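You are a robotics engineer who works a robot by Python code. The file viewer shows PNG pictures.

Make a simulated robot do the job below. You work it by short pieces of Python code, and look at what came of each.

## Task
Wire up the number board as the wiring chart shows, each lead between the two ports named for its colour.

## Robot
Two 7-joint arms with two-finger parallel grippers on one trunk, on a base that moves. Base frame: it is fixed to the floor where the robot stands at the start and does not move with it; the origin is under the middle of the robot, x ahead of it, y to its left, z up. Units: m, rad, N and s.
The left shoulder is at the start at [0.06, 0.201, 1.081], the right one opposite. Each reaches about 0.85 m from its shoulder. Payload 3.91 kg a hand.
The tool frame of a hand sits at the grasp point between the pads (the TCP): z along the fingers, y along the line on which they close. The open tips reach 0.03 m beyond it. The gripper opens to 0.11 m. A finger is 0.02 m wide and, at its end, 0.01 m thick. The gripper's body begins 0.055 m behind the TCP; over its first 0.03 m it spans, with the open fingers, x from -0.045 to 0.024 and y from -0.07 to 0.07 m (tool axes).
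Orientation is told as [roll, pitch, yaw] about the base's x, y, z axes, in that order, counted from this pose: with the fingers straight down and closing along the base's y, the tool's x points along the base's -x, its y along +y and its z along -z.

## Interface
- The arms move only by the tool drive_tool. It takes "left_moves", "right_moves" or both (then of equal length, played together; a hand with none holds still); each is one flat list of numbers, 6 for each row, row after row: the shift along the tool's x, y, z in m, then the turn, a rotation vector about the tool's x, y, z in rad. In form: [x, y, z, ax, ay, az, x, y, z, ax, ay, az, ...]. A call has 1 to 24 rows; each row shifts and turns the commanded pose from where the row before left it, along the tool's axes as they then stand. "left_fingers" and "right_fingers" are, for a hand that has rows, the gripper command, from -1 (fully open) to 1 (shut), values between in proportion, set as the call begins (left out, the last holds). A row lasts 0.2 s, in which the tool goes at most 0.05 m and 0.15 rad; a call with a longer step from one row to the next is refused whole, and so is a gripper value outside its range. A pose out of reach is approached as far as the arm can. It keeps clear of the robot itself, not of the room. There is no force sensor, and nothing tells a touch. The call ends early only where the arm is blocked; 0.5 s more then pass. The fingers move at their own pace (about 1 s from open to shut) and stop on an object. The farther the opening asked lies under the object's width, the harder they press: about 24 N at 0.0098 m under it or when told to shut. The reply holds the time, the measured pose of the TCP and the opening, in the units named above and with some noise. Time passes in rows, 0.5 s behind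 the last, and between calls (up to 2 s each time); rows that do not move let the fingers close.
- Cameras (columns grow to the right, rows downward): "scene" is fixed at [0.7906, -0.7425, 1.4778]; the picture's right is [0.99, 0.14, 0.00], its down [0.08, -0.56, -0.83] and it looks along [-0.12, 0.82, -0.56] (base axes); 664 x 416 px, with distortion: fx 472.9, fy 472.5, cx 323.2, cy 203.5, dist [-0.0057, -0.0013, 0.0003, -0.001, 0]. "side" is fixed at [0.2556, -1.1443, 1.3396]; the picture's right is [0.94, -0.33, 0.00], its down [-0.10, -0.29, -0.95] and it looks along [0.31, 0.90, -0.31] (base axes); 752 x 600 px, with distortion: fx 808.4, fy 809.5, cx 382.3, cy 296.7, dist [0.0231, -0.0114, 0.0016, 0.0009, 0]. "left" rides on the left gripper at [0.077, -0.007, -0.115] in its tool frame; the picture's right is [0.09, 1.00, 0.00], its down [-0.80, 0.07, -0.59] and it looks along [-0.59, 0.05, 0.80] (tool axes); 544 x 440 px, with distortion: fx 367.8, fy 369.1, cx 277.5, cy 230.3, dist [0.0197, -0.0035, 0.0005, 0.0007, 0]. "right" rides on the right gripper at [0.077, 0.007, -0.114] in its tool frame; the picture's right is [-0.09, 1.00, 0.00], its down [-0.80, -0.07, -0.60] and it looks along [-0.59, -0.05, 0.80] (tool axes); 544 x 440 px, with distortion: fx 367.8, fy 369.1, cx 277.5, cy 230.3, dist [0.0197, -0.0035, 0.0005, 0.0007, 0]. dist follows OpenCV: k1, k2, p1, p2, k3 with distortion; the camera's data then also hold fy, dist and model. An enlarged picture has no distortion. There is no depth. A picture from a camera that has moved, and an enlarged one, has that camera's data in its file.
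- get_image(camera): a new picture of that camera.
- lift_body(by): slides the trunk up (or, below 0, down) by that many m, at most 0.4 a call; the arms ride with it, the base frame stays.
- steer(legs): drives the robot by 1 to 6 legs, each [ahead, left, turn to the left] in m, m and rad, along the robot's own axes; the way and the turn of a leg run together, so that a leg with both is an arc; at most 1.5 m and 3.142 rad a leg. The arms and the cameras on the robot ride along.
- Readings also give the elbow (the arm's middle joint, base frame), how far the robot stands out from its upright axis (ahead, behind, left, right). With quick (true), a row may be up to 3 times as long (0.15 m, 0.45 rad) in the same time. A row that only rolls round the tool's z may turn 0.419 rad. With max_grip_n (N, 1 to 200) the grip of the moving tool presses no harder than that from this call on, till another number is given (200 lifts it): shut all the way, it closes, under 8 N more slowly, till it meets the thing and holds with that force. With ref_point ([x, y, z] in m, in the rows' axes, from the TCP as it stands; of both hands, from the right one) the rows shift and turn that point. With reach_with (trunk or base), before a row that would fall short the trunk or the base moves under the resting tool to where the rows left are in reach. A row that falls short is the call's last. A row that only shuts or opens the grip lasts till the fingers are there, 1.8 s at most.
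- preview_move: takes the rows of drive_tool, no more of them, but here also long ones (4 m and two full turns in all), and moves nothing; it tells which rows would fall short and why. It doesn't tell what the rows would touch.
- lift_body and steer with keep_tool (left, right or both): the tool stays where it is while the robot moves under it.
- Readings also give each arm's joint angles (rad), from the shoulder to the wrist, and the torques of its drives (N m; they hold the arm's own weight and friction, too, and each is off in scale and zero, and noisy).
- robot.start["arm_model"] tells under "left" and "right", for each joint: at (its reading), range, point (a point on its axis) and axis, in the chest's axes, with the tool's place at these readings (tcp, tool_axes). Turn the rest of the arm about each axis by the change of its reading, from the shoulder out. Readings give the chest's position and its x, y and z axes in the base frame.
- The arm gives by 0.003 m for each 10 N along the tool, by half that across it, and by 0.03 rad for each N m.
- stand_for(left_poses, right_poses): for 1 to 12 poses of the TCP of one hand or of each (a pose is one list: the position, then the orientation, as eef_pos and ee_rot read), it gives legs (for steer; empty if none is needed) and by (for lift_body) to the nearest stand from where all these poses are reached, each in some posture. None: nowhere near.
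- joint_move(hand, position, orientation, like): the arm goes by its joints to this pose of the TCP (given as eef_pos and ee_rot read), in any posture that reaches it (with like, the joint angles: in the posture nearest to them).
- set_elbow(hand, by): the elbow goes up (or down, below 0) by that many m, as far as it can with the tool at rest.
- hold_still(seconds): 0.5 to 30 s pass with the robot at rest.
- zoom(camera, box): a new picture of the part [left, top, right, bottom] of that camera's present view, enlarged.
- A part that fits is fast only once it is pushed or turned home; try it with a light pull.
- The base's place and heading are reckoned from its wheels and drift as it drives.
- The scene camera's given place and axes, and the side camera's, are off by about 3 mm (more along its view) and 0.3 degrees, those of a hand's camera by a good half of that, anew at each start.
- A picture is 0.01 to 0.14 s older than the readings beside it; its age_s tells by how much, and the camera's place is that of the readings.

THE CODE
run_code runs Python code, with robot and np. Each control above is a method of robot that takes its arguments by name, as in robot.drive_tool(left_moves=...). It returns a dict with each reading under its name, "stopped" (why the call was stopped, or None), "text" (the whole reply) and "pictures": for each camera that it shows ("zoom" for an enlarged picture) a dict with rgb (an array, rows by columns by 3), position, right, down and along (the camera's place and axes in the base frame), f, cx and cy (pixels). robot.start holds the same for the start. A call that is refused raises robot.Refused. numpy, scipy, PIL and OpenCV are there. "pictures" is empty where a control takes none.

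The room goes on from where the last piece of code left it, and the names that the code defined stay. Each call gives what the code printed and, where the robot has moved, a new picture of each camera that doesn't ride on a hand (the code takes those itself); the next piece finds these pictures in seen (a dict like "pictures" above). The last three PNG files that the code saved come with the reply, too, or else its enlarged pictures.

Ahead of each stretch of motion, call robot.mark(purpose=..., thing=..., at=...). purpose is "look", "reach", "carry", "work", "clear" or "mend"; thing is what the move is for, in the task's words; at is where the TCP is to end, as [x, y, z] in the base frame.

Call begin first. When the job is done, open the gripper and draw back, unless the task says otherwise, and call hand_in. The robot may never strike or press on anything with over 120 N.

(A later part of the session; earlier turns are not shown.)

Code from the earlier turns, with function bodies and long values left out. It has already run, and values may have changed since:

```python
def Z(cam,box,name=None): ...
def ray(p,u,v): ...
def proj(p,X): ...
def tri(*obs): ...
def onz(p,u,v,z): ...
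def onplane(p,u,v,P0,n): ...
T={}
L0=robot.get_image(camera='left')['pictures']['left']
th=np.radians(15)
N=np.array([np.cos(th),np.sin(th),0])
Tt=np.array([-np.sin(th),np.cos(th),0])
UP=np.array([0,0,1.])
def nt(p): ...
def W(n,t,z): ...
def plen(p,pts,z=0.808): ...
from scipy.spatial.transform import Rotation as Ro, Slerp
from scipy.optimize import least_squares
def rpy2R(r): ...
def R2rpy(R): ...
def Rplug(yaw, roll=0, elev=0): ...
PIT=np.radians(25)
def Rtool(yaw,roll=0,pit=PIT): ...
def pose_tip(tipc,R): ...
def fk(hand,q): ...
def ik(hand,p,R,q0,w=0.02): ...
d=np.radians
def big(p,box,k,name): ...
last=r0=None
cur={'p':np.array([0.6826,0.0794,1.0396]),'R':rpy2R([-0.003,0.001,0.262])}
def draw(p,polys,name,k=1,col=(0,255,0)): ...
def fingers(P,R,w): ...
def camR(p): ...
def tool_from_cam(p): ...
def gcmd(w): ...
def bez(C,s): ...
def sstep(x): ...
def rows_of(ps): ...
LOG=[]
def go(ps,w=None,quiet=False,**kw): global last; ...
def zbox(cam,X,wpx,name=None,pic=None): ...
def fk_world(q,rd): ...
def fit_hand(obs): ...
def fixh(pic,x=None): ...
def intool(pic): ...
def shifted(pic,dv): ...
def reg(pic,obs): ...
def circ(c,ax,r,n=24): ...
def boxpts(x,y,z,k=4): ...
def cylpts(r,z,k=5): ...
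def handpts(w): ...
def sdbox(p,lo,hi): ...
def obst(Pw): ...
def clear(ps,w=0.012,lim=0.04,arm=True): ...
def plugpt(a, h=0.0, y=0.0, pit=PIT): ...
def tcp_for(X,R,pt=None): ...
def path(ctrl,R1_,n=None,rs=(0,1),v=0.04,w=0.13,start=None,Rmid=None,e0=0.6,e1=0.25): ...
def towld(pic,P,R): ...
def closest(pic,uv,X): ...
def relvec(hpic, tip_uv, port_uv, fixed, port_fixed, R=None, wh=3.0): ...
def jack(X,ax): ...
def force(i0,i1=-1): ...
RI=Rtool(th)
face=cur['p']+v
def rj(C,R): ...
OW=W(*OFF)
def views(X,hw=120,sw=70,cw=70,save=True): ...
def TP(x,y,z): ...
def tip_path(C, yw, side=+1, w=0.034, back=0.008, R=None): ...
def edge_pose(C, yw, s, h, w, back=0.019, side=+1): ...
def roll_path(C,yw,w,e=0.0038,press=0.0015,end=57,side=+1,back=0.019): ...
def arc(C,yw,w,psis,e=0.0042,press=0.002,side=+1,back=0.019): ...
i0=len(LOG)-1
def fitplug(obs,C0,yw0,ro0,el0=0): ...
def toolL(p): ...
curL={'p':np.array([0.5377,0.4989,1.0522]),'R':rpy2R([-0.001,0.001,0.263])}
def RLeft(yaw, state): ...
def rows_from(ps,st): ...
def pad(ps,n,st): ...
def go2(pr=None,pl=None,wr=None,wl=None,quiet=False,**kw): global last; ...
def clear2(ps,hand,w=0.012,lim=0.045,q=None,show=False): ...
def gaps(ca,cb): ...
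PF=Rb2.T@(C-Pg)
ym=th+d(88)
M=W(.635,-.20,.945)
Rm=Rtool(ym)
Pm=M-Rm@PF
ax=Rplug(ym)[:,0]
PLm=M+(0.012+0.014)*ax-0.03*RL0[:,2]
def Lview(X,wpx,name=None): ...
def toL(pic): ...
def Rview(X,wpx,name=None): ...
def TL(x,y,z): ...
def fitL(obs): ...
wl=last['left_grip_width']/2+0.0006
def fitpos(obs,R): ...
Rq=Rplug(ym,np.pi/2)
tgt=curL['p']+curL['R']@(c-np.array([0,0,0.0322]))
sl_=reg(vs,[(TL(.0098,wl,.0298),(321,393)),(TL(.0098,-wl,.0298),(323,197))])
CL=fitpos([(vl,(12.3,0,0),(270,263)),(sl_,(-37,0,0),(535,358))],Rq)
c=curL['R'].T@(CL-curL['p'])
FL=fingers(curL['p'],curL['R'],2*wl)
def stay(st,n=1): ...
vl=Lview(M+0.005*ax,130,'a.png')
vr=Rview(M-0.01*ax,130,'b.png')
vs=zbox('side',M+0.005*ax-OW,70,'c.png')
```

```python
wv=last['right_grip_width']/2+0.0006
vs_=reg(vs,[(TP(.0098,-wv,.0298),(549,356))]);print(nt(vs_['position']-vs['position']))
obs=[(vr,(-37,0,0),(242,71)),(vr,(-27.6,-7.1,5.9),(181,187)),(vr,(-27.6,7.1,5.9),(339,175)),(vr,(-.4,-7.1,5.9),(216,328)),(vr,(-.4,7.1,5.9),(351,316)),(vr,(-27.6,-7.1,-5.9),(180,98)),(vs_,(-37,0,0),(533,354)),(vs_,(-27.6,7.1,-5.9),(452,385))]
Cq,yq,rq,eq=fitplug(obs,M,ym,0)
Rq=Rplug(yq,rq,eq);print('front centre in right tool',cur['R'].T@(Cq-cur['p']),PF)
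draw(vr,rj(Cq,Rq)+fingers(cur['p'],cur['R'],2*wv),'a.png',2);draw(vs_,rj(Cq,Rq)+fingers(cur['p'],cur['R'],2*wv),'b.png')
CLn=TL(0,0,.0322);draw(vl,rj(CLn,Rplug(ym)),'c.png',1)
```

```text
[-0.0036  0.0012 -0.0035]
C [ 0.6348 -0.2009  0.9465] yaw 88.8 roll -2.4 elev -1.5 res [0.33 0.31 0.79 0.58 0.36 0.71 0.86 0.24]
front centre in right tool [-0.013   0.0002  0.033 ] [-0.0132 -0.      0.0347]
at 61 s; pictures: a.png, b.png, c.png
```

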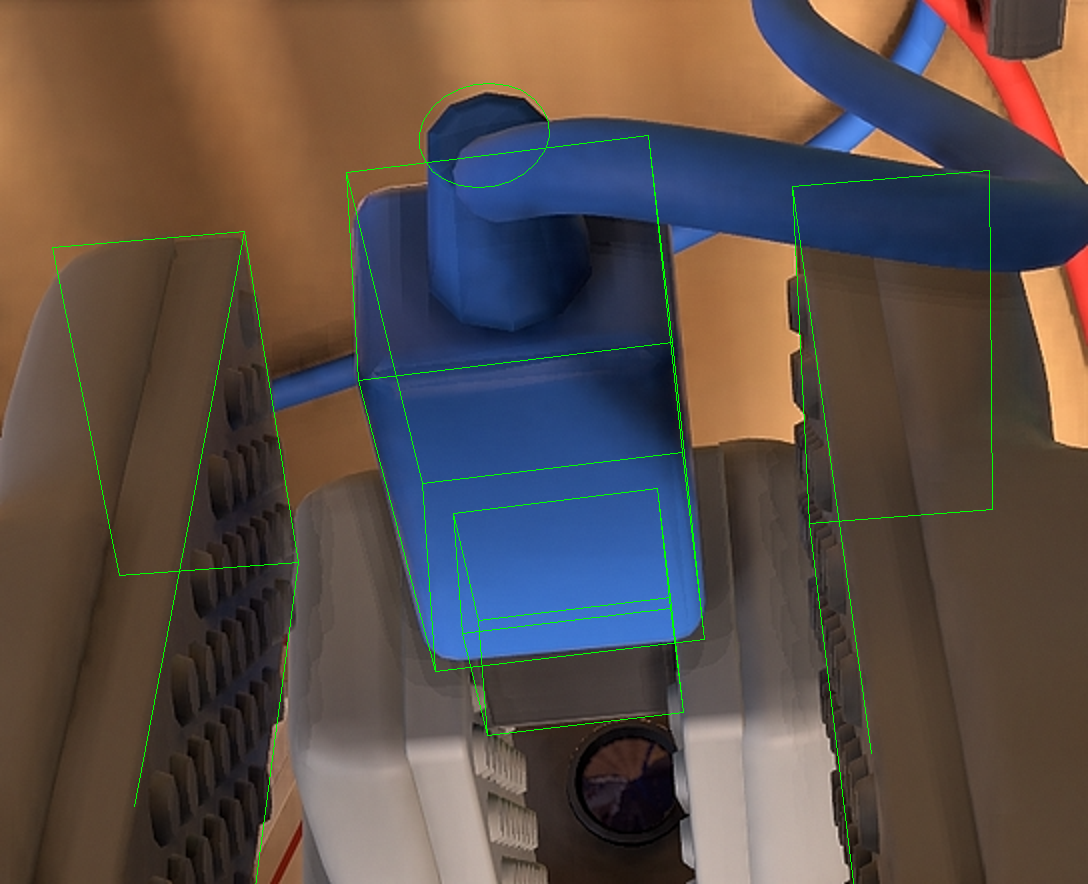

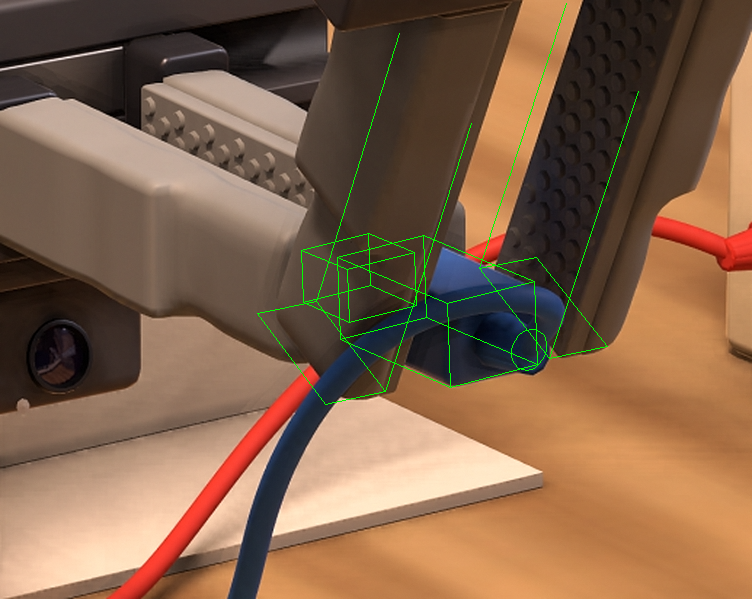

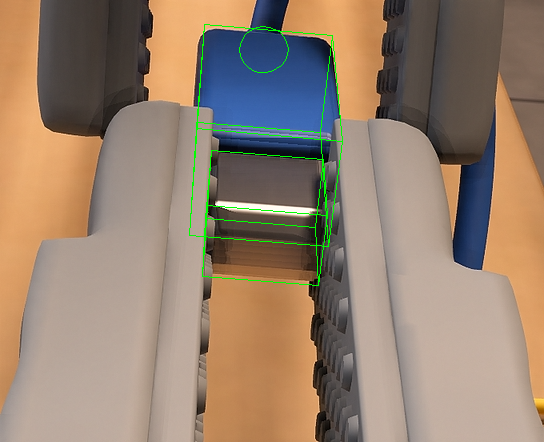

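```python
robot.mark(purpose='reach',thing='blue lead, plug for CONTROLLER DATA',at=list(cur['p']))
go2(pr=stay(cur),wr=0)
if 0.0125<last['right_grip_width']<0.017:
    robot.mark(purpose='clear',thing='blue lead, metal tip of the plug',at=list(curL['p']))
    go2(pl=stay(curL),wl=0.026)
vl=Lview(M+0.005*ax,130,'a.png');vr=Rview(M-0.01*ax,130,'b.png');vs=zbox('side',M+0.005*ax-OW,70,'c.png')
PF=np.array([-0.013,0,0.033]);PT=PF+0.0123*np.array([-np.cos(PIT),0,np.sin(PIT)])
DATA=W(0.9184,-0.4345,0.8417);pre=tcp_for(DATA-0.015*N,RI)
pr=path([cur['p']-0.07*ax,W(.72,-.42,.92),pre-0.07*N+0.005*UP,pre],RI,rs=(0.06,0.85))
Rw_=curL['R'];PW=W(.60,-.06,.95)-0.03*Rw_[:,2]
pl=path([curL['p']+0.06*ax,PW],Rw_,start=(curL['p'],curL['R']),n=8)
print(len(pr));ca=clear2(pr,'right',lim=0.03);cb=clear2(pad(pl,len(pr),curL),'left',w=0.026);print(gaps(ca,cb))
print(robot.preview_move(right_moves=rows_from(pr,cur),left_moves=rows_from(pad(pl,len(pr),curL),curL))['text'])
```

```text
right t 61.5 tip [ 0.634  -0.215   0.9424] err [-0.4 -1.  -1.3] [ 0.8  4.5 -4.6] w 0.015 q [1.035, 0.634, 1.148, 2.025, -0.627, 0.913, -1.096] elbow [ 0.405 -0.487  1.281]
left t 61.5 tip [ 0.6346 -0.1984  0.9449] err [-1.2 -0.7 -1.1] [ 0.1  2.8 -1.5] w 0.0105 q [0.152, 1.243, 0.436, 1.852, 1.442, 0.817, 0.145] elbow [0.619 0.252 1.168]
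right t 62.3 tip [ 0.6341 -0.215   0.9423] err [-0.4 -1.  -1.4] [ 0.8  4.5 -6.6] w 0.0149 q [1.035, 0.634, 1.148, 2.023, -0.627, 0.913, -1.096] elbow [ 0.405 -0.487  1.281]
left t 62.3 tip [ 0.6346 -0.1979  0.9449] err [-1.2 -0.1 -1.1] [0.9 4.7 0.5] w 0.0255 q [0.152, 1.241, 0.436, 1.854, 1.442, 0.817, 0.147] elbow [0.62 0.25 1.17]
16
right {('finger', 'ctl'): (0.0292, 15)} q end [ 0.6   0.91  0.36  1.3  -0.8   0.54  0.08] max step 0.16 elbow [ 0.52 -0.45  1.23]
left {} q end [0.41 1.01 0.28 2.06 1.19 1.03 0.19] max step 0.04 elbow [0.56 0.34 1.21]
[0.048, 0.091, 0.13, 0.168, 0.204, 0.229, 0.253, 0.271, 0.282, 0.296, 0.31, 0.317, 0.326, 0.339, 0.35, 0.354]
every row is in reach
at 62 s; pictures: scene, side, a.png, b.png, c.png
```

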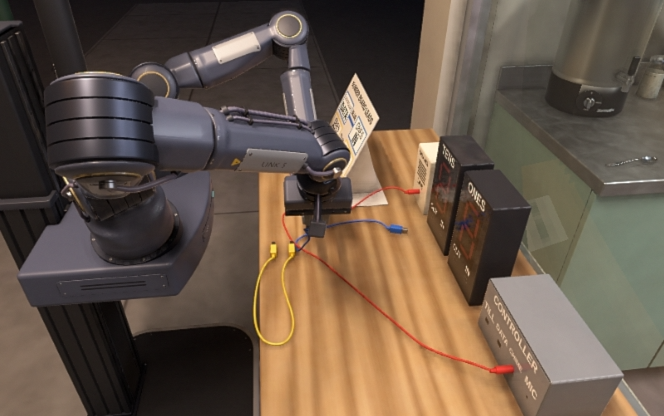

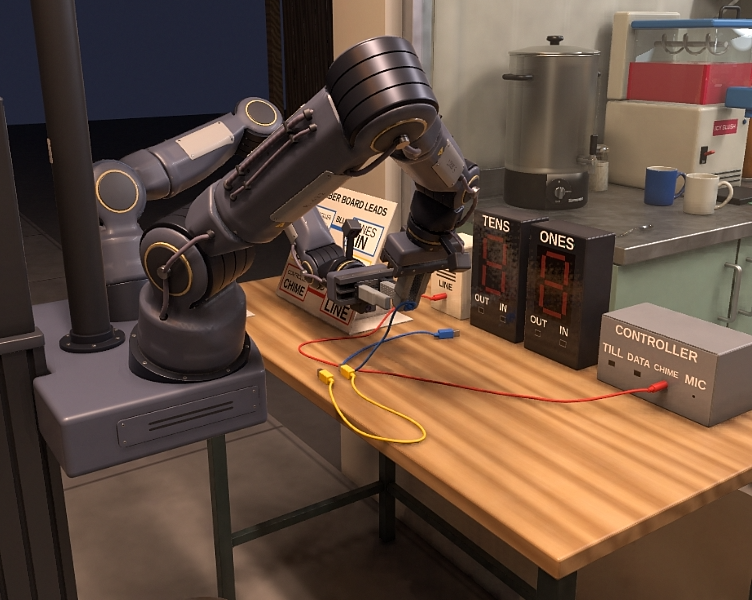

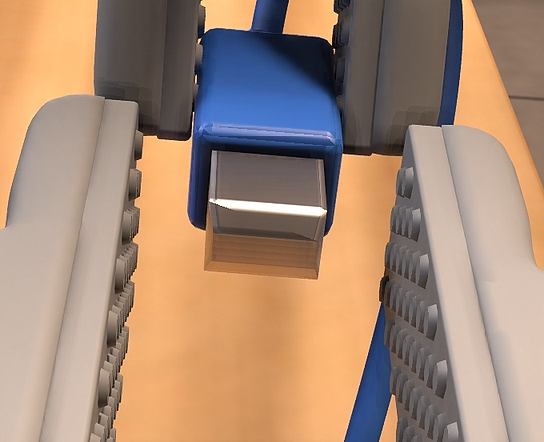

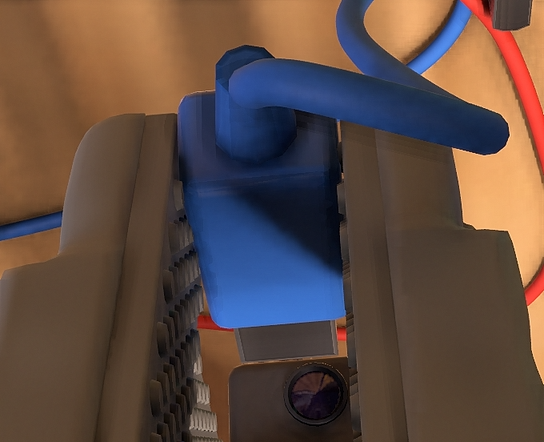

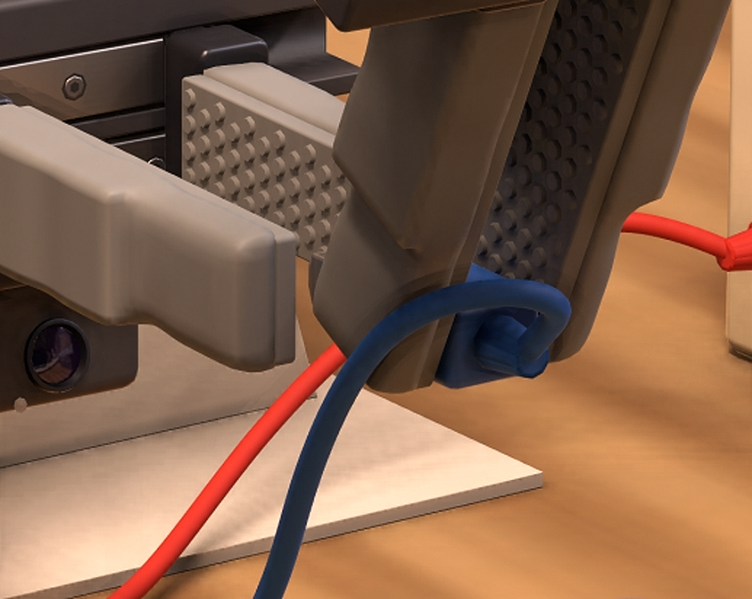

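```python
robot.mark(purpose='carry',thing='blue lead, plug to CONTROLLER DATA',at=list(pre))
go2(pr,pl)
vr=Rview(cur['p']+cur['R']@PT+0.004*N,80,'a.png');vs=zbox('side',T['DATA'][0]-0.02*N,60,'b.png');vc=zbox('scene',T['DATA'][0]-0.02*N,55,'c.png')
```

```text
right t 66.5 tip [ 0.8776 -0.4376  0.838 ] err [-0.4 -3.1 -0.8] [ 2.7  5.3 -3.5] w 0.0149 q [0.606, 0.904, 0.36, 1.295, -0.782, 0.543, 0.066] elbow [ 0.52  -0.448  1.226]
left t 66.5 tip [ 0.5995 -0.0593  0.9489] err [-0.4  0.7 -1.1] [ 0.2  3.8 -3.5] w 0.0255 q [0.415, 1.011, 0.283, 2.07, 1.182, 1.025, 0.188] elbow [0.565 0.337 1.212]
at 67 s; pictures: scene, side, a.png, b.png, c.png
```

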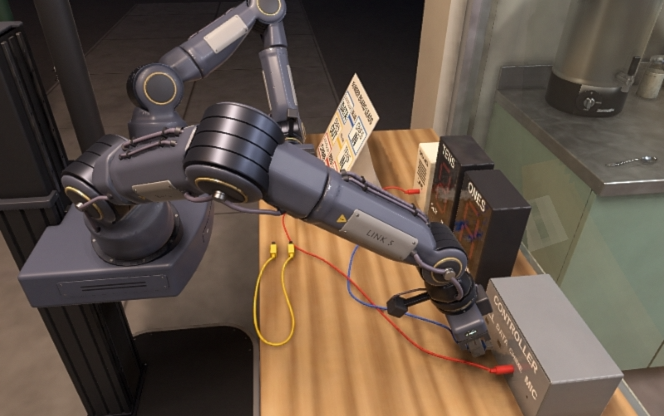

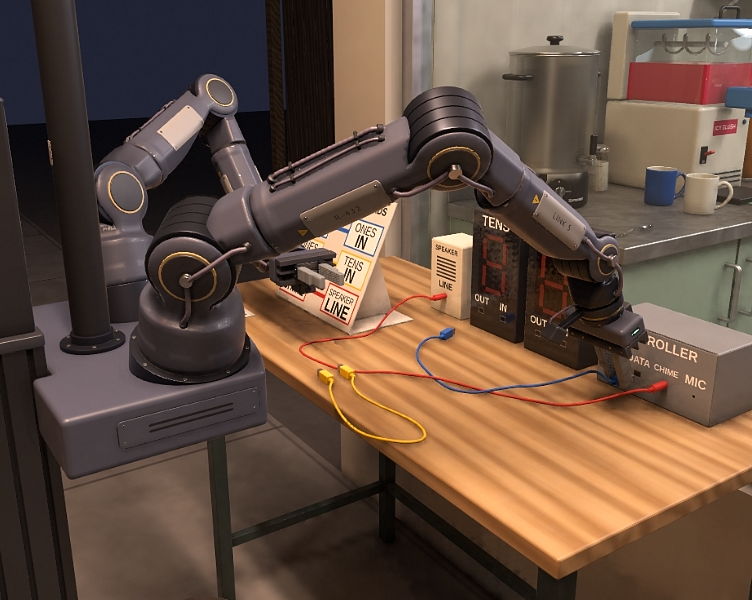

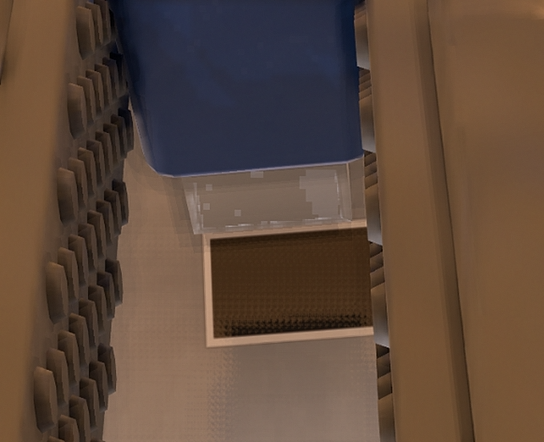

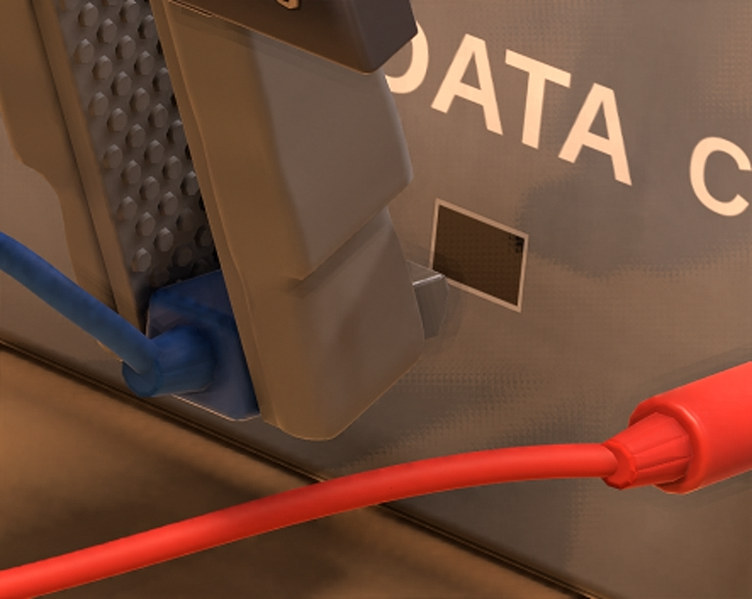

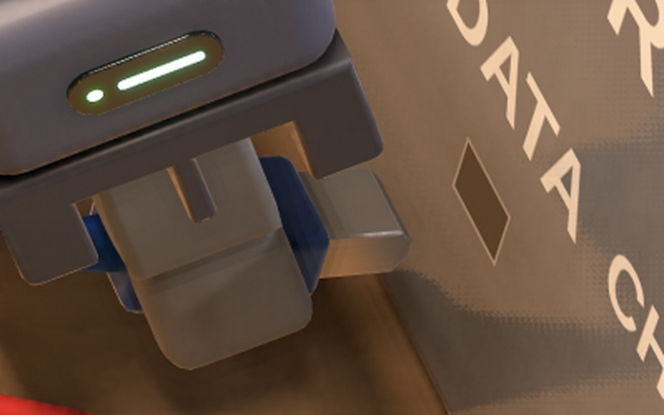

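```python
PWd,PHt=7.0,5.35
def fitpair(obs,port0,show=None):
    # obs: (camera key, pic, 'g' plug / 'p' port, coords mm, uv)
    C0=cur['p']+cur['R']@PF
    def unpack(x): return C0+x[:3]*1e-3,Rplug(th+x[3],x[4],x[5]),port0+x[6:9]*1e-3,{'h':np.zeros(3),'s':OW+x[9:12]*1e-3,'c':OW+x[12:15]*1e-3}
    def f(x):
        Cg,Rg_,Cp,sh=unpack(x);r=[]
        for k,pic,kind,b,uv in obs:
            X=(Cg+Rg_@(np.array(b)*1e-3)) if kind=='g' else Cp+Rplug(th)@(np.array(b)*1e-3)
            o,dd=ray(pic,*uv);vv=X-o-sh[k];r+=list((vv-dd*(vv@dd))*1e3/(0.15 if k=='h' else 0.3))
        return np.r_[r,x[:3]/1.0,x[3:5]/0.01,x[5]/0.03,x[6:9]/8,x[9:15]/3]
    s=least_squares(f,np.zeros(15),x_scale=[1,1,1,.01,.01,.01]+[1]*9);Cg,Rg_,Cp,sh=unpack(s.x)
    v=Cp-(Cg+Rg_[:,0]*0.0123)
    print('port-tip mm',(nt(v)*1e3).round(2),'yaw,roll,elev deg',np.degrees(s.x[3:6]).round(1),'plug shift',nt(s.x[:3]).round(1),'res',np.linalg.norm(s.fun[:3*len(obs)].reshape(-1,3),axis=1).round(1))
    if show:
        rect=[[Cp+Rplug(th)@np.array([0,a*PWd,b*PHt])*1e-3 for a,b in[(1,1),(1,-1),(-1,-1),(-1,1),(1,1)]]]
        for (k,pic),nm in zip(show,'abc'): draw(shifted(pic,sh[k]),rj(Cg,Rg_)+rect,nm+'.png')
    return v,Cg,Rg_,Cp,sh
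def gp(y,z): return (11.1,5.75*y,4*z)
def pp(y,z): return (0,PWd*y,PHt*z)
obs=[('h',vr,'g',gp(-1,1),(194,232)),('h',vr,'g',gp(1,1),(351,218)),('h',vr,'p',pp(-1,-1),(204,235)),('h',vr,'p',pp(-1,1),(207,347)),
('c',vc,'g',gp(-1,1),(401,233)),('c',vc,'g',gp(-1,-1),(393,271)),('c',vc,'p',pp(1,1),(469,138)),('c',vc,'p',pp(-1,1),(511,217)),('c',vc,'p',pp(-1,-1),(495,265)),('c',vc,'p',pp(1,-1),(453,186)),
('s',vs,'g',gp(-1,1),(443,276)),('s',vs,'g',gp(-1,-1),(438,334)),('s',vs,'g',(-37,0,0),(141,376)),('s',vs,'p',pp(1,1),(436,199)),('s',vs,'p',pp(-1,1),(530,232)),('s',vs,'p',pp(-1,-1),(521,311))]
v,Cg,Rg_,Cp,sh=fitpair(obs,DATA,[('h',vr),('s',vs),('c',vc)])
```

```text
port-tip mm [13.74  0.71  0.72] yaw,roll,elev deg [ 0.4 -0.2 -0.5] plug shift [ 0.5  0.1 -0.6] res [0.4 0.4 1.7 1.8 0.9 0.9 1.2 0.4 1.  0.2 0.9 0.3 0.6 1.2 0.5 1. ]
at 67 s; pictures: a.png, b.png, c.png
```

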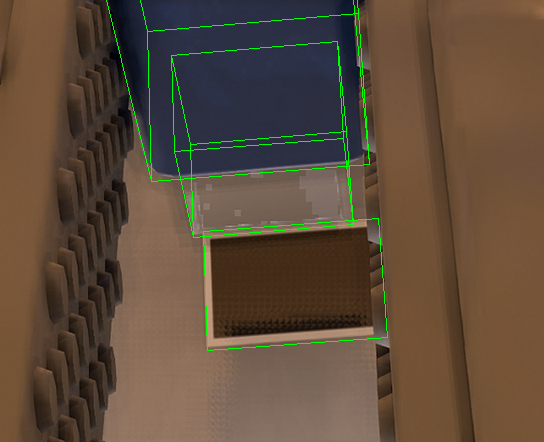

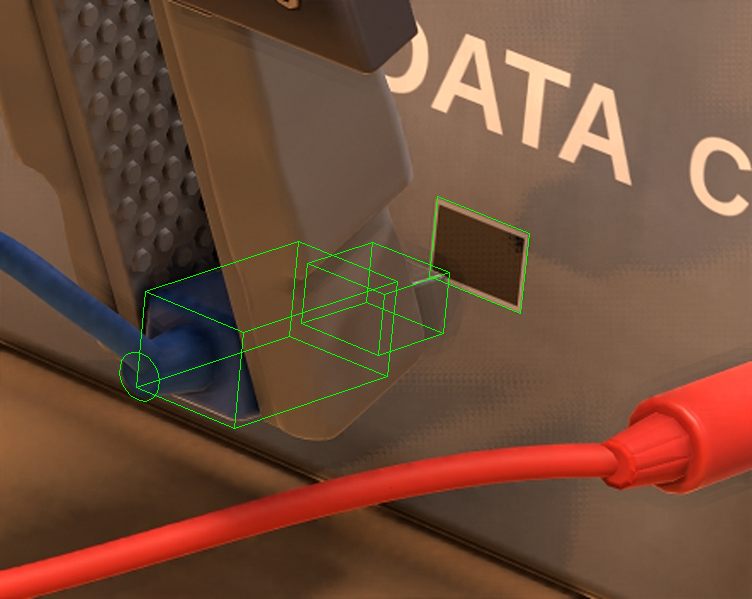

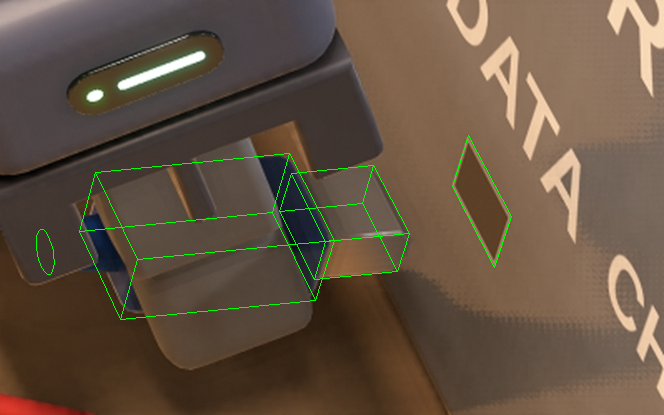

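```python
PWd,PHt=6.9,5.2
PF=cur['R'].T@(Cg-cur['p']);PT=PF+0.0123*np.array([-np.cos(PIT),0,np.sin(PIT)])
go2(path([cur['p']+v-0.008*N,cur['p']+v-0.002*N],RI,n=3))
vr=Rview(cur['p']+cur['R']@PT,80,'a.png');vs=zbox('side',T['DATA'][0]-0.02*N,60,'b.png');vc=zbox('scene',T['DATA'][0]-0.02*N,55,'c.png')
```

```text
right t 67.4 tip [ 0.8894 -0.436   0.8378] err [-0.2 -2.3 -1.7] [ 4.5  5.3 -2.7] w 0.0149 q [0.592, 0.93, 0.365, 1.243, -0.773, 0.571, 0.052] elbow [ 0.527 -0.447  1.218]
left t 67.4 tip [ 0.5996 -0.0594  0.9488] err [-0.3  0.6 -1.2] [ 0.4  4.8 -2.5] w 0.0255 q [0.415, 1.011, 0.283, 2.07, 1.183, 1.025, 0.188] elbow [0.565 0.337 1.212]
at 67 s; pictures: scene, side, a.png, b.png, c.png
```

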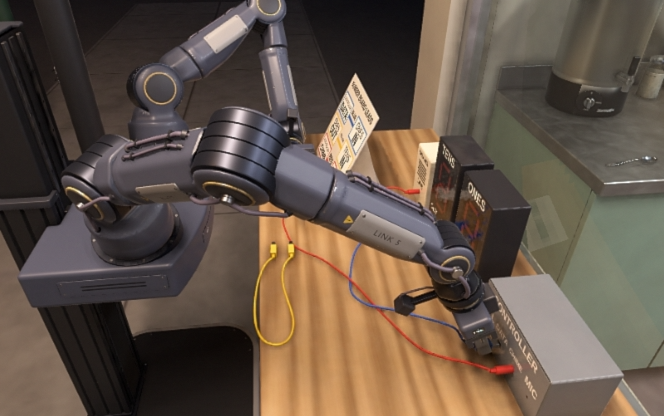

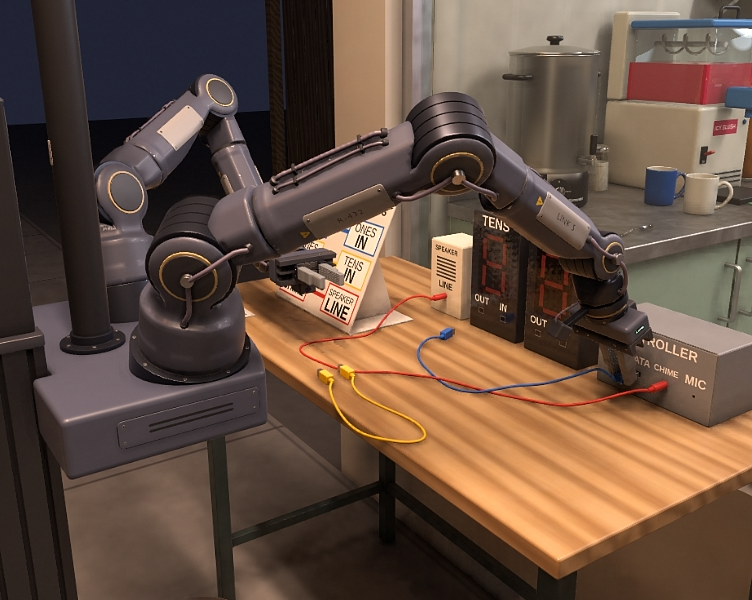

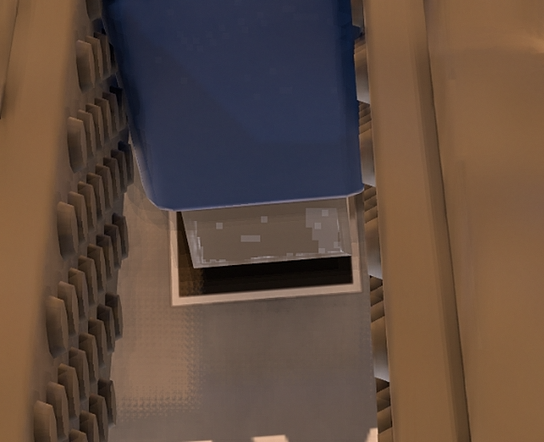

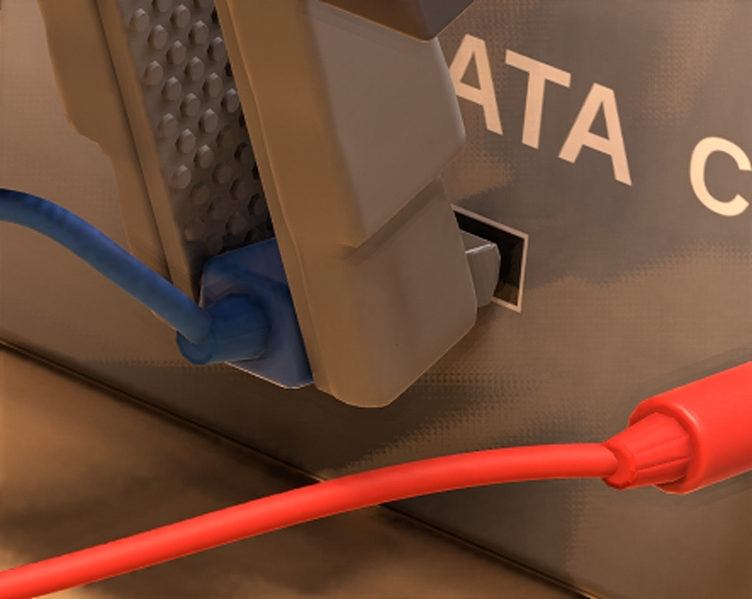

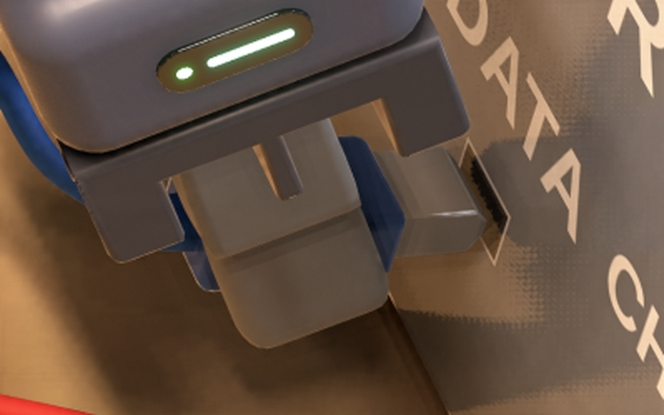

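```python
obs=[('h',vr,'g',gp(-1,1),(193,267)),('h',vr,'g',gp(1,1),(351,254)),('h',vr,'p',pp(-1,1),(172,307)),('h',vr,'p',pp(1,1),(361,291)),
('c',vc,'g',gp(-1,1),(476,212)),('c',vc,'g',gp(-1,-1),(468,250)),('c',vc,'p',pp(1,1),(469,138)),('c',vc,'p',pp(-1,1),(511,217)),('c',vc,'p',pp(-1,-1),(495,265)),
('s',vs,'g',gp(-1,1),(494,243)),('s',vs,'g',gp(-1,-1),(489,302)),('s',vs,'g',(-37,0,0),(196,345)),('s',vs,'p',pp(-1,1),(530,232)),('s',vs,'p',pp(-1,-1),(521,311))]
v,Cg,Rg_,Cp,sh=fitpair(obs,DATA)
def push_home(v,depth=0.0123,over=0.0072):
    global face,i0
    lat=v-N*(v@N);face=cur['p']+v;i0=len(LOG)-1
    go2(path([cur['p']+1.2*lat+0.0005*N,face+0.006*N],cur['R'],n=3,e1=1),quiet=True);F=force(i0);print('F',F)
    if F[0]<9:
        go2(path([face+(depth+over)*N],cur['R'],n=5,e0=1));print('F',force(i0))
robot.mark(purpose='work',thing='blue lead, plug into CONTROLLER DATA',at=list(cur['p']+v+0.0123*N))
if np.linalg.norm(v-N*(v@N))<0.0013: push_home(v)
vr=Rview(cur['p']+cur['R']@PT,80,'a.png');vs=zbox('side',T['DATA'][0]-0.02*N,60);vc=zbox('scene',T['DATA'][0]-0.02*N,55)
draw(shifted(vs,sh['s']),rj(Cp,Rplug(th)),'b.png');draw(shifted(vc,sh['c']),rj(Cp,Rplug(th))[:6],'c.png')
```

```text
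port-tip mm [ 2.55 -0.78 -0.16] yaw,roll,elev deg [ 0.5 -0.1 -0.2] plug shift [-0.2 -0.   0.2] res [0.3 0.2 0.8 1.  0.8 1.1 0.7 0.4 0.4 0.9 0.3 0.8 0.4 0.1]
F [3.  0.3 0.7]
right t 69.6 tip [ 0.9041 -0.4366  0.8376] err [-7.3 -2.  -1.7] [ 3.7 16.3 -4.1] w 0.0149 q [0.571, 0.977, 0.375, 1.145, -0.759, 0.632, 0.024] elbow [ 0.537 -0.44   1.209]
left t 69.6 tip [ 0.5983 -0.0595  0.9493] err [-1.7  0.5 -0.7] [ 0.1  1.8 -2.5] w 0.0255 q [0.415, 1.009, 0.283, 2.07, 1.183, 1.025, 0.188] elbow [0.562 0.339 1.213]
F [16.1 -1.6 -2.6]
at 70 s; pictures: scene, side, a.png, b.png, c.png
```

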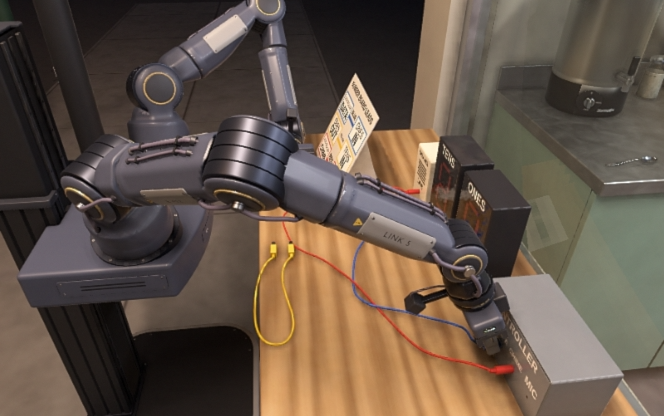

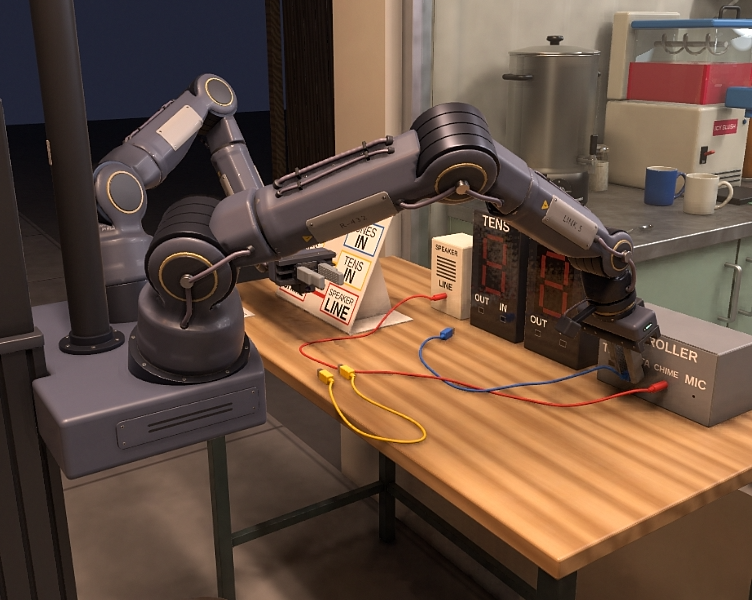

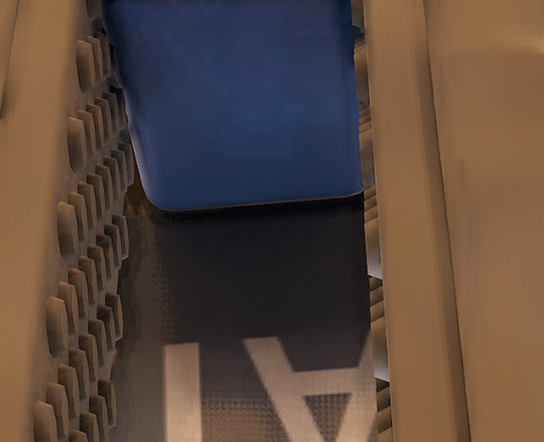

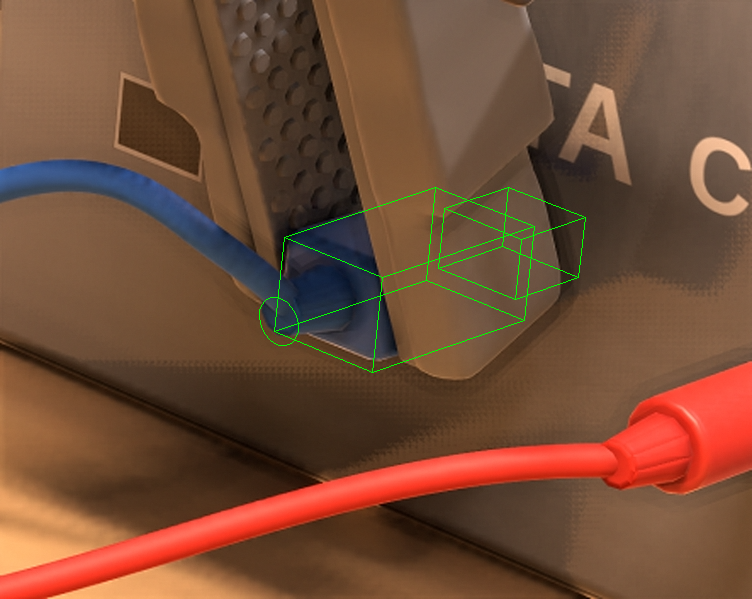

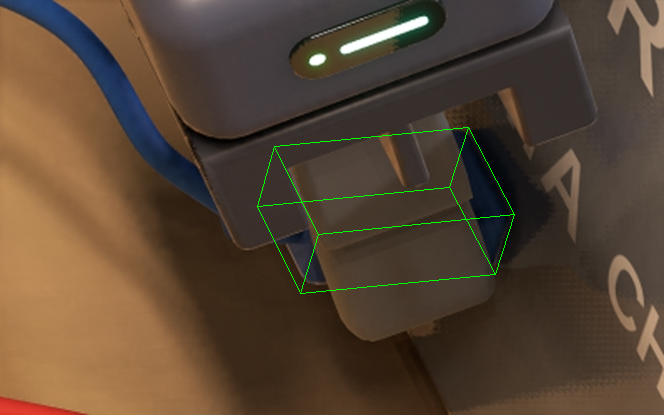

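```python
go2(path([face+0.0098*N],RI,n=3));print(force(i0))
vc=zbox('scene',T['DATA'][0]-0.02*N,55);draw(shifted(vc,sh['c']),rj(Cp,Rplug(th))[:6],'a.png')
print('DATA cmd',nt(face+RI@PT))
sb2=Z('side',[415,312,475,360],'b.png');x=Z('side',[380,290,560,434],'c.png')
```

```text
right t 70.4 tip [ 0.9041 -0.4367  0.8373] err [ 1.9 -2.  -2.2] [-0.9 -0.7 -7.2] w 0.0149 q [0.572, 0.963, 0.365, 1.176, -0.766, 0.595, 0.04] elbow [ 0.534 -0.441  1.213]
left t 70.4 tip [ 0.5993 -0.06    0.9493] err [-0.6 -0.  -0.7] [ 0.2  2.8 -3.5] w 0.0255 q [0.415, 1.009, 0.283, 2.07, 1.183, 1.025, 0.188] elbow [0.563 0.339 1.211]
[-2.8  0.7  1.4]
DATA cmd [ 0.9182 -0.4345  0.8416]
at 71 s; pictures: scene, side, a.png, b.png, c.png
```

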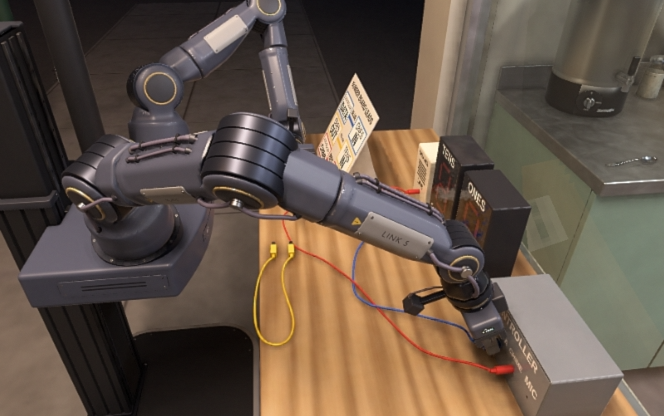

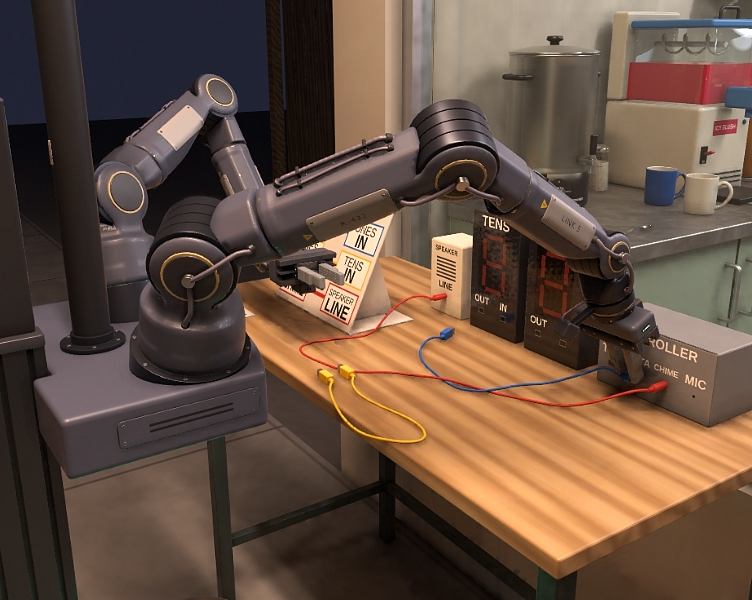

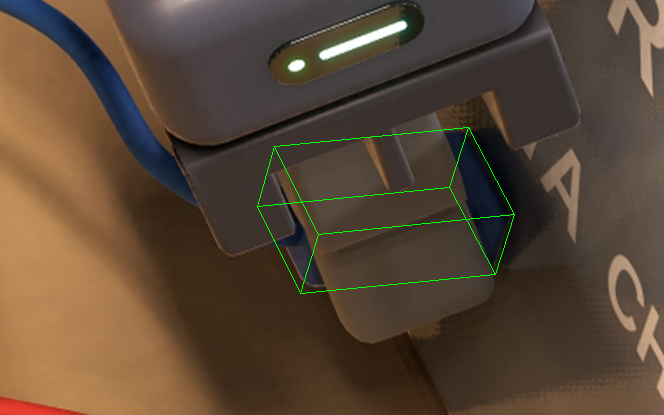

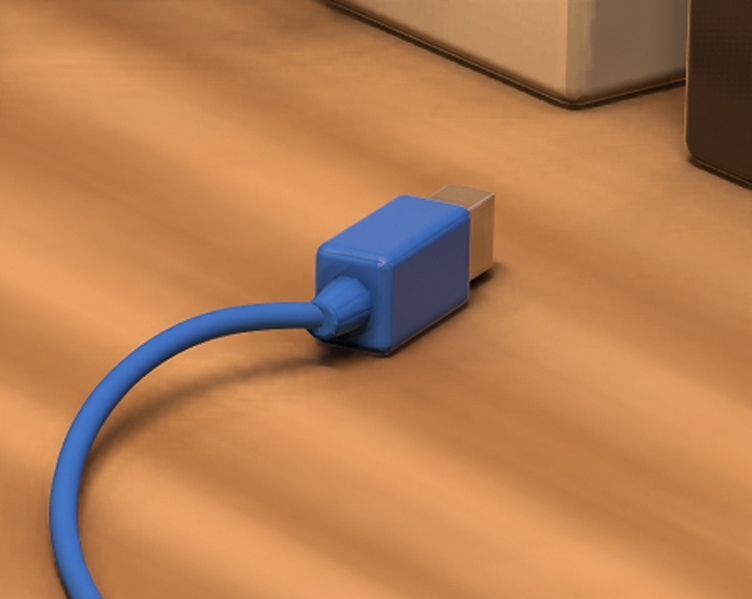

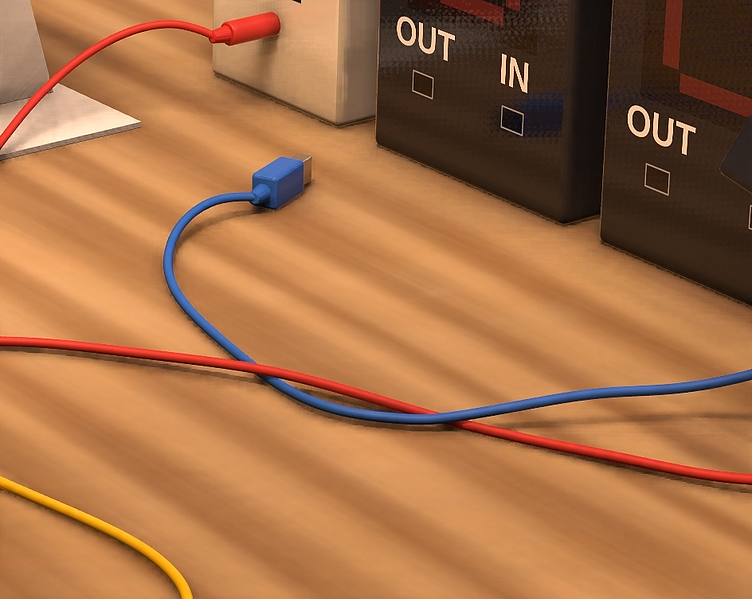

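```python
def fitflat(obs,C0,yw0,z,roll=np.pi/2):
    def f(x):
        R=Rplug(x[2],roll);r=[]
        for pic,b,uv in obs:
            X=np.r_[x[:2],z]+R@(np.array(b)*1e-3);o,dd=ray(pic,*uv);vv=X-o;r+=list((vv-dd*(vv@dd))*1e3)
        return r
    s=least_squares(f,np.r_[C0[:2],yw0]);C=np.r_[s.x[:2],z];print('C',nt(C),'yaw',np.degrees(s.x[2]-th).round(1),'res',np.linalg.norm(s.fun.reshape(-1,3),axis=1).round(2));return C,s.x[2]
SOFF=W(-0.005,0.0024,-0.0035)
sbs=shifted(sb2,SOFF)
# upright plug (roll +90): y is up, z is to the plug's right
C,yw=fitflat([(sbs,(-27.6,7.1,5.9),(385,263)),(sbs,(-27.6,-7.1,5.9),(386,353)),(sbs,(-27.6,7.1,-5.9),(319,250)),(sbs,(-.4,7.1,5.9),(467,210)),(sbs,(-.4,-7.1,5.9),(468,297)),(sbs,(11.1,5.75,4),(491,195)),(sbs,(-37,0,0),(321,320))],W(.84,-.06,.81),th+d(28),0.8101)
draw(sbs,rj(C,Rplug(yw,np.pi/2)),'t.png')
Rp=Rplug(yw);Rb1=Rtool(yw);PF0=plugpt(0.0140,0.0013)
Pg=C-Rb1@PF0;Ph=Pg-0.028*Rb1[:,2]
p1=path([cur['p']-0.07*RI[:,2],W(.83,-.30,.93),Ph-0.05*Rb1[:,2],Ph],Rb1,rs=(0.15,0.85),e0=0.35,e1=0.2)
print(len(p1));clear2(p1,'right',w=0.03,lim=0.03)
robot.mark(purpose='clear',thing='blue lead, plug in CONTROLLER DATA',at=list(cur['p']))
go2(stay(cur),wr=0.03,quiet=True)
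robot.mark(purpose='reach',thing='blue lead, plug for ONES IN',at=list(Pg))
go2(p1)
V=views(C-0.012*Rp[:,0],140,55,60)
```

```text
C [ 0.8499 -0.0606  0.8101] yaw 24.9 res [0.36 0.17 0.46 0.33 0.28 0.3  0.14]
12
right {('finger', 'ctl'): (0.0145, 0), ('finger', 'table'): (0.028, 11)} q end [-0.13  0.98  0.15  1.61 -1.08  0.38  0.66] max step 0.11 elbow [ 0.58 -0.27  1.27]
right t 74.1 tip [ 0.8266 -0.0717  0.8338] err [ 0.1 -0.1 -0.4] [-3.   2.3 -2.8] w 0.0302 q [-0.124, 0.981, 0.148, 1.607, -1.093, 0.384, 0.677] elbow [ 0.579 -0.265  1.27 ]
left t 74.1 tip [ 0.5992 -0.0597  0.9492] err [-0.8  0.3 -0.8] [-0.   2.8 -1.5] w 0.0255 q [0.417, 1.012, 0.281, 2.07, 1.182, 1.025, 0.187] elbow [0.565 0.339 1.208]
at 74 s; pictures: scene, side, a.png, b.png, c.png
```

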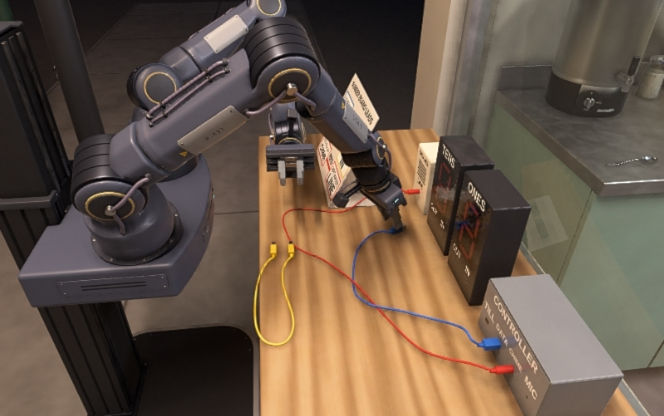

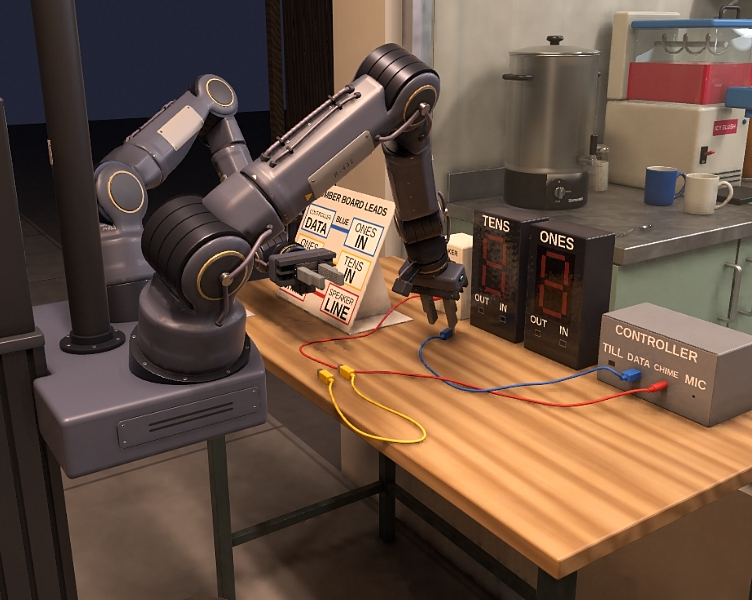

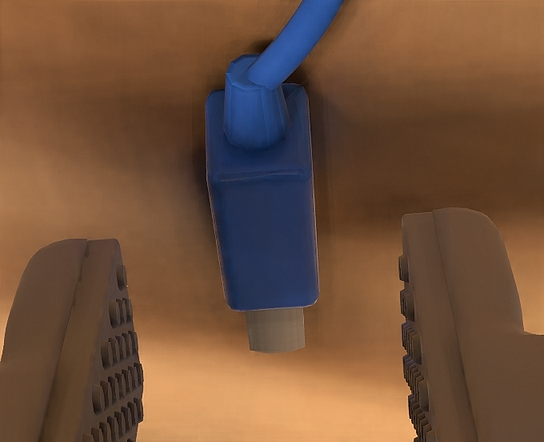

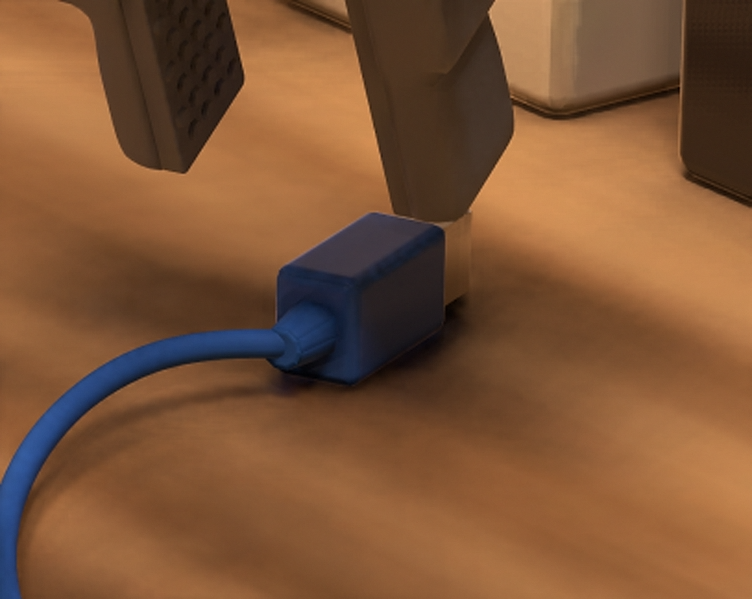

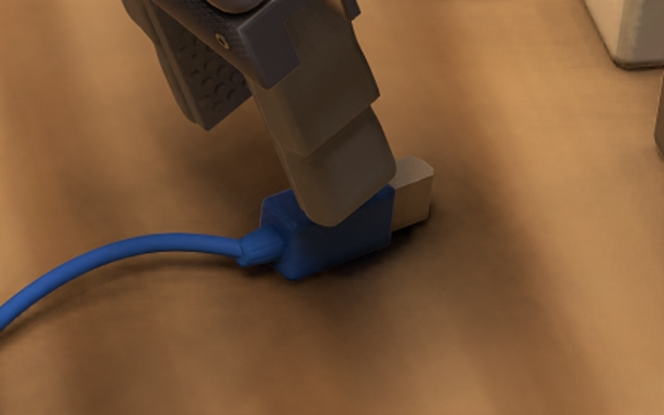

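```python
wv=last['right_grip_width']/2+0.0006
cr_=reg(V[2],[(TP(.0098,wv,.0298),(209,131)),(TP(-.0098,wv,.0298),(251,96))]);sr_=reg(V[1],[(TP(.0098,wv,.0298),(186,174)),(TP(-.0098,wv,.0298),(244,79))])
print(nt(cr_['position']-V[2]['position']),nt(sr_['position']-V[1]['position']))
C,yw,ro,el=fitplug([(V[0],(-37,0,0),(246,72)),(V[0],(11.1,5.75,4),(250,350)),(V[0],(11.1,5.75,-4),(305,346)),(V[0],(-27.6,7.1,5.9),(209,180)),(V[0],(-27.6,7.1,-5.9),(311,171)),(sr_,(-37,0,0),(285,349)),(cr_,(-37,0,0),(243,251)),(cr_,(11.1,5.75,4),(431,173)),(sr_,(11.1,5.75,4),(469,213))],C,yw,np.pi/2)
Rp=Rplug(yw);Rb1=Rtool(yw);Pg=C-Rb1@PF0
assert abs(C[2]-0.8101)<0.002
go2(path([Pg],Rb1,n=3),quiet=True);go2(stay(cur),wr=0)
PF=PF0.copy();Pm=M-Rm@PF
vr=Rview(C-0.01*Rp[:,0],110,'a.png');vc=zbox('scene',C-OW,60,'b.png')
pr=path([Pg+0.06*UP-0.02*Rp[:,0],Pm-0.03*Tt+0.08*N,Pm],Rm,rs=(0.08,0.95))
PLm=M+(0.012+0.012)*ax-0.03*curL['R'][:,2]+W(0.0005,0,0.0005)
pl=stay(curL,3)+path([PLm+0.07*ax,PLm],curL['R'],start=(curL['p'],curL['R']),n=len(pr)-3)
print(len(pr));ca=clear2(pr,'right');cb=clear2(pl,'left',w=0.026);print(gaps(ca,cb))
print(robot.preview_move(right_moves=rows_from(pr,cur),left_moves=rows_from(pl,curL))['text'])
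```

```text
[-0.0038  0.0023  0.0016] [-0.0047  0.0015 -0.0048]
C [ 0.8524 -0.0607  0.808 ] yaw 24.0 roll 86.0 elev -0.6 res [1.22 1.02 0.66 1.1  0.57 0.5  3.1  2.13 0.93]
Traceback (most recent call last):
  File "code65", line 6, in <module>
    assert abs(C[2]-0.8101)<0.002
           ^^^^^^^^^^^^^^^^^^^^^^
AssertionError
at 74 s; pictures: none, as the robot has not moved
```

```python
cr_=reg(V[2],[(TP(.0098,wv,.0298),(209,131))]);print(nt(cr_['position']-V[2]['position']))
C,yw,ro,el=fitplug([(V[0],(-37,0,0),(246,72)),(V[0],(11.1,5.75,4),(250,350)),(V[0],(11.1,5.75,-4),(305,346)),(V[0],(-27.6,7.1,5.9),(209,180)),(V[0],(-27.6,7.1,-5.9),(311,171)),(sr_,(-37,0,0),(285,349)),(cr_,(-37,0,0),(243,251)),(cr_,(11.1,5.75,4),(431,173)),(sr_,(11.1,5.75,4),(469,213))],C,yw,np.pi/2)
F=fingers(cur['p'],cur['R'],2*wv);Rq=Rplug(yw,ro,el)
draw(V[0],rj(C,Rq)+F,'a.png');draw(sr_,rj(C,Rq)+F,'b.png');draw(cr_,rj(C,Rq)+F,'c.png')
```

```text
[-0.0068  0.0015 -0.0005]
C [ 0.8506 -0.0616  0.8085] yaw 24.1 roll 87.3 elev -0.9 res [0.21 0.17 0.33 0.05 0.49 0.51 0.5  0.52 0.19]
at 74 s; pictures: a.png, b.png, c.png
```

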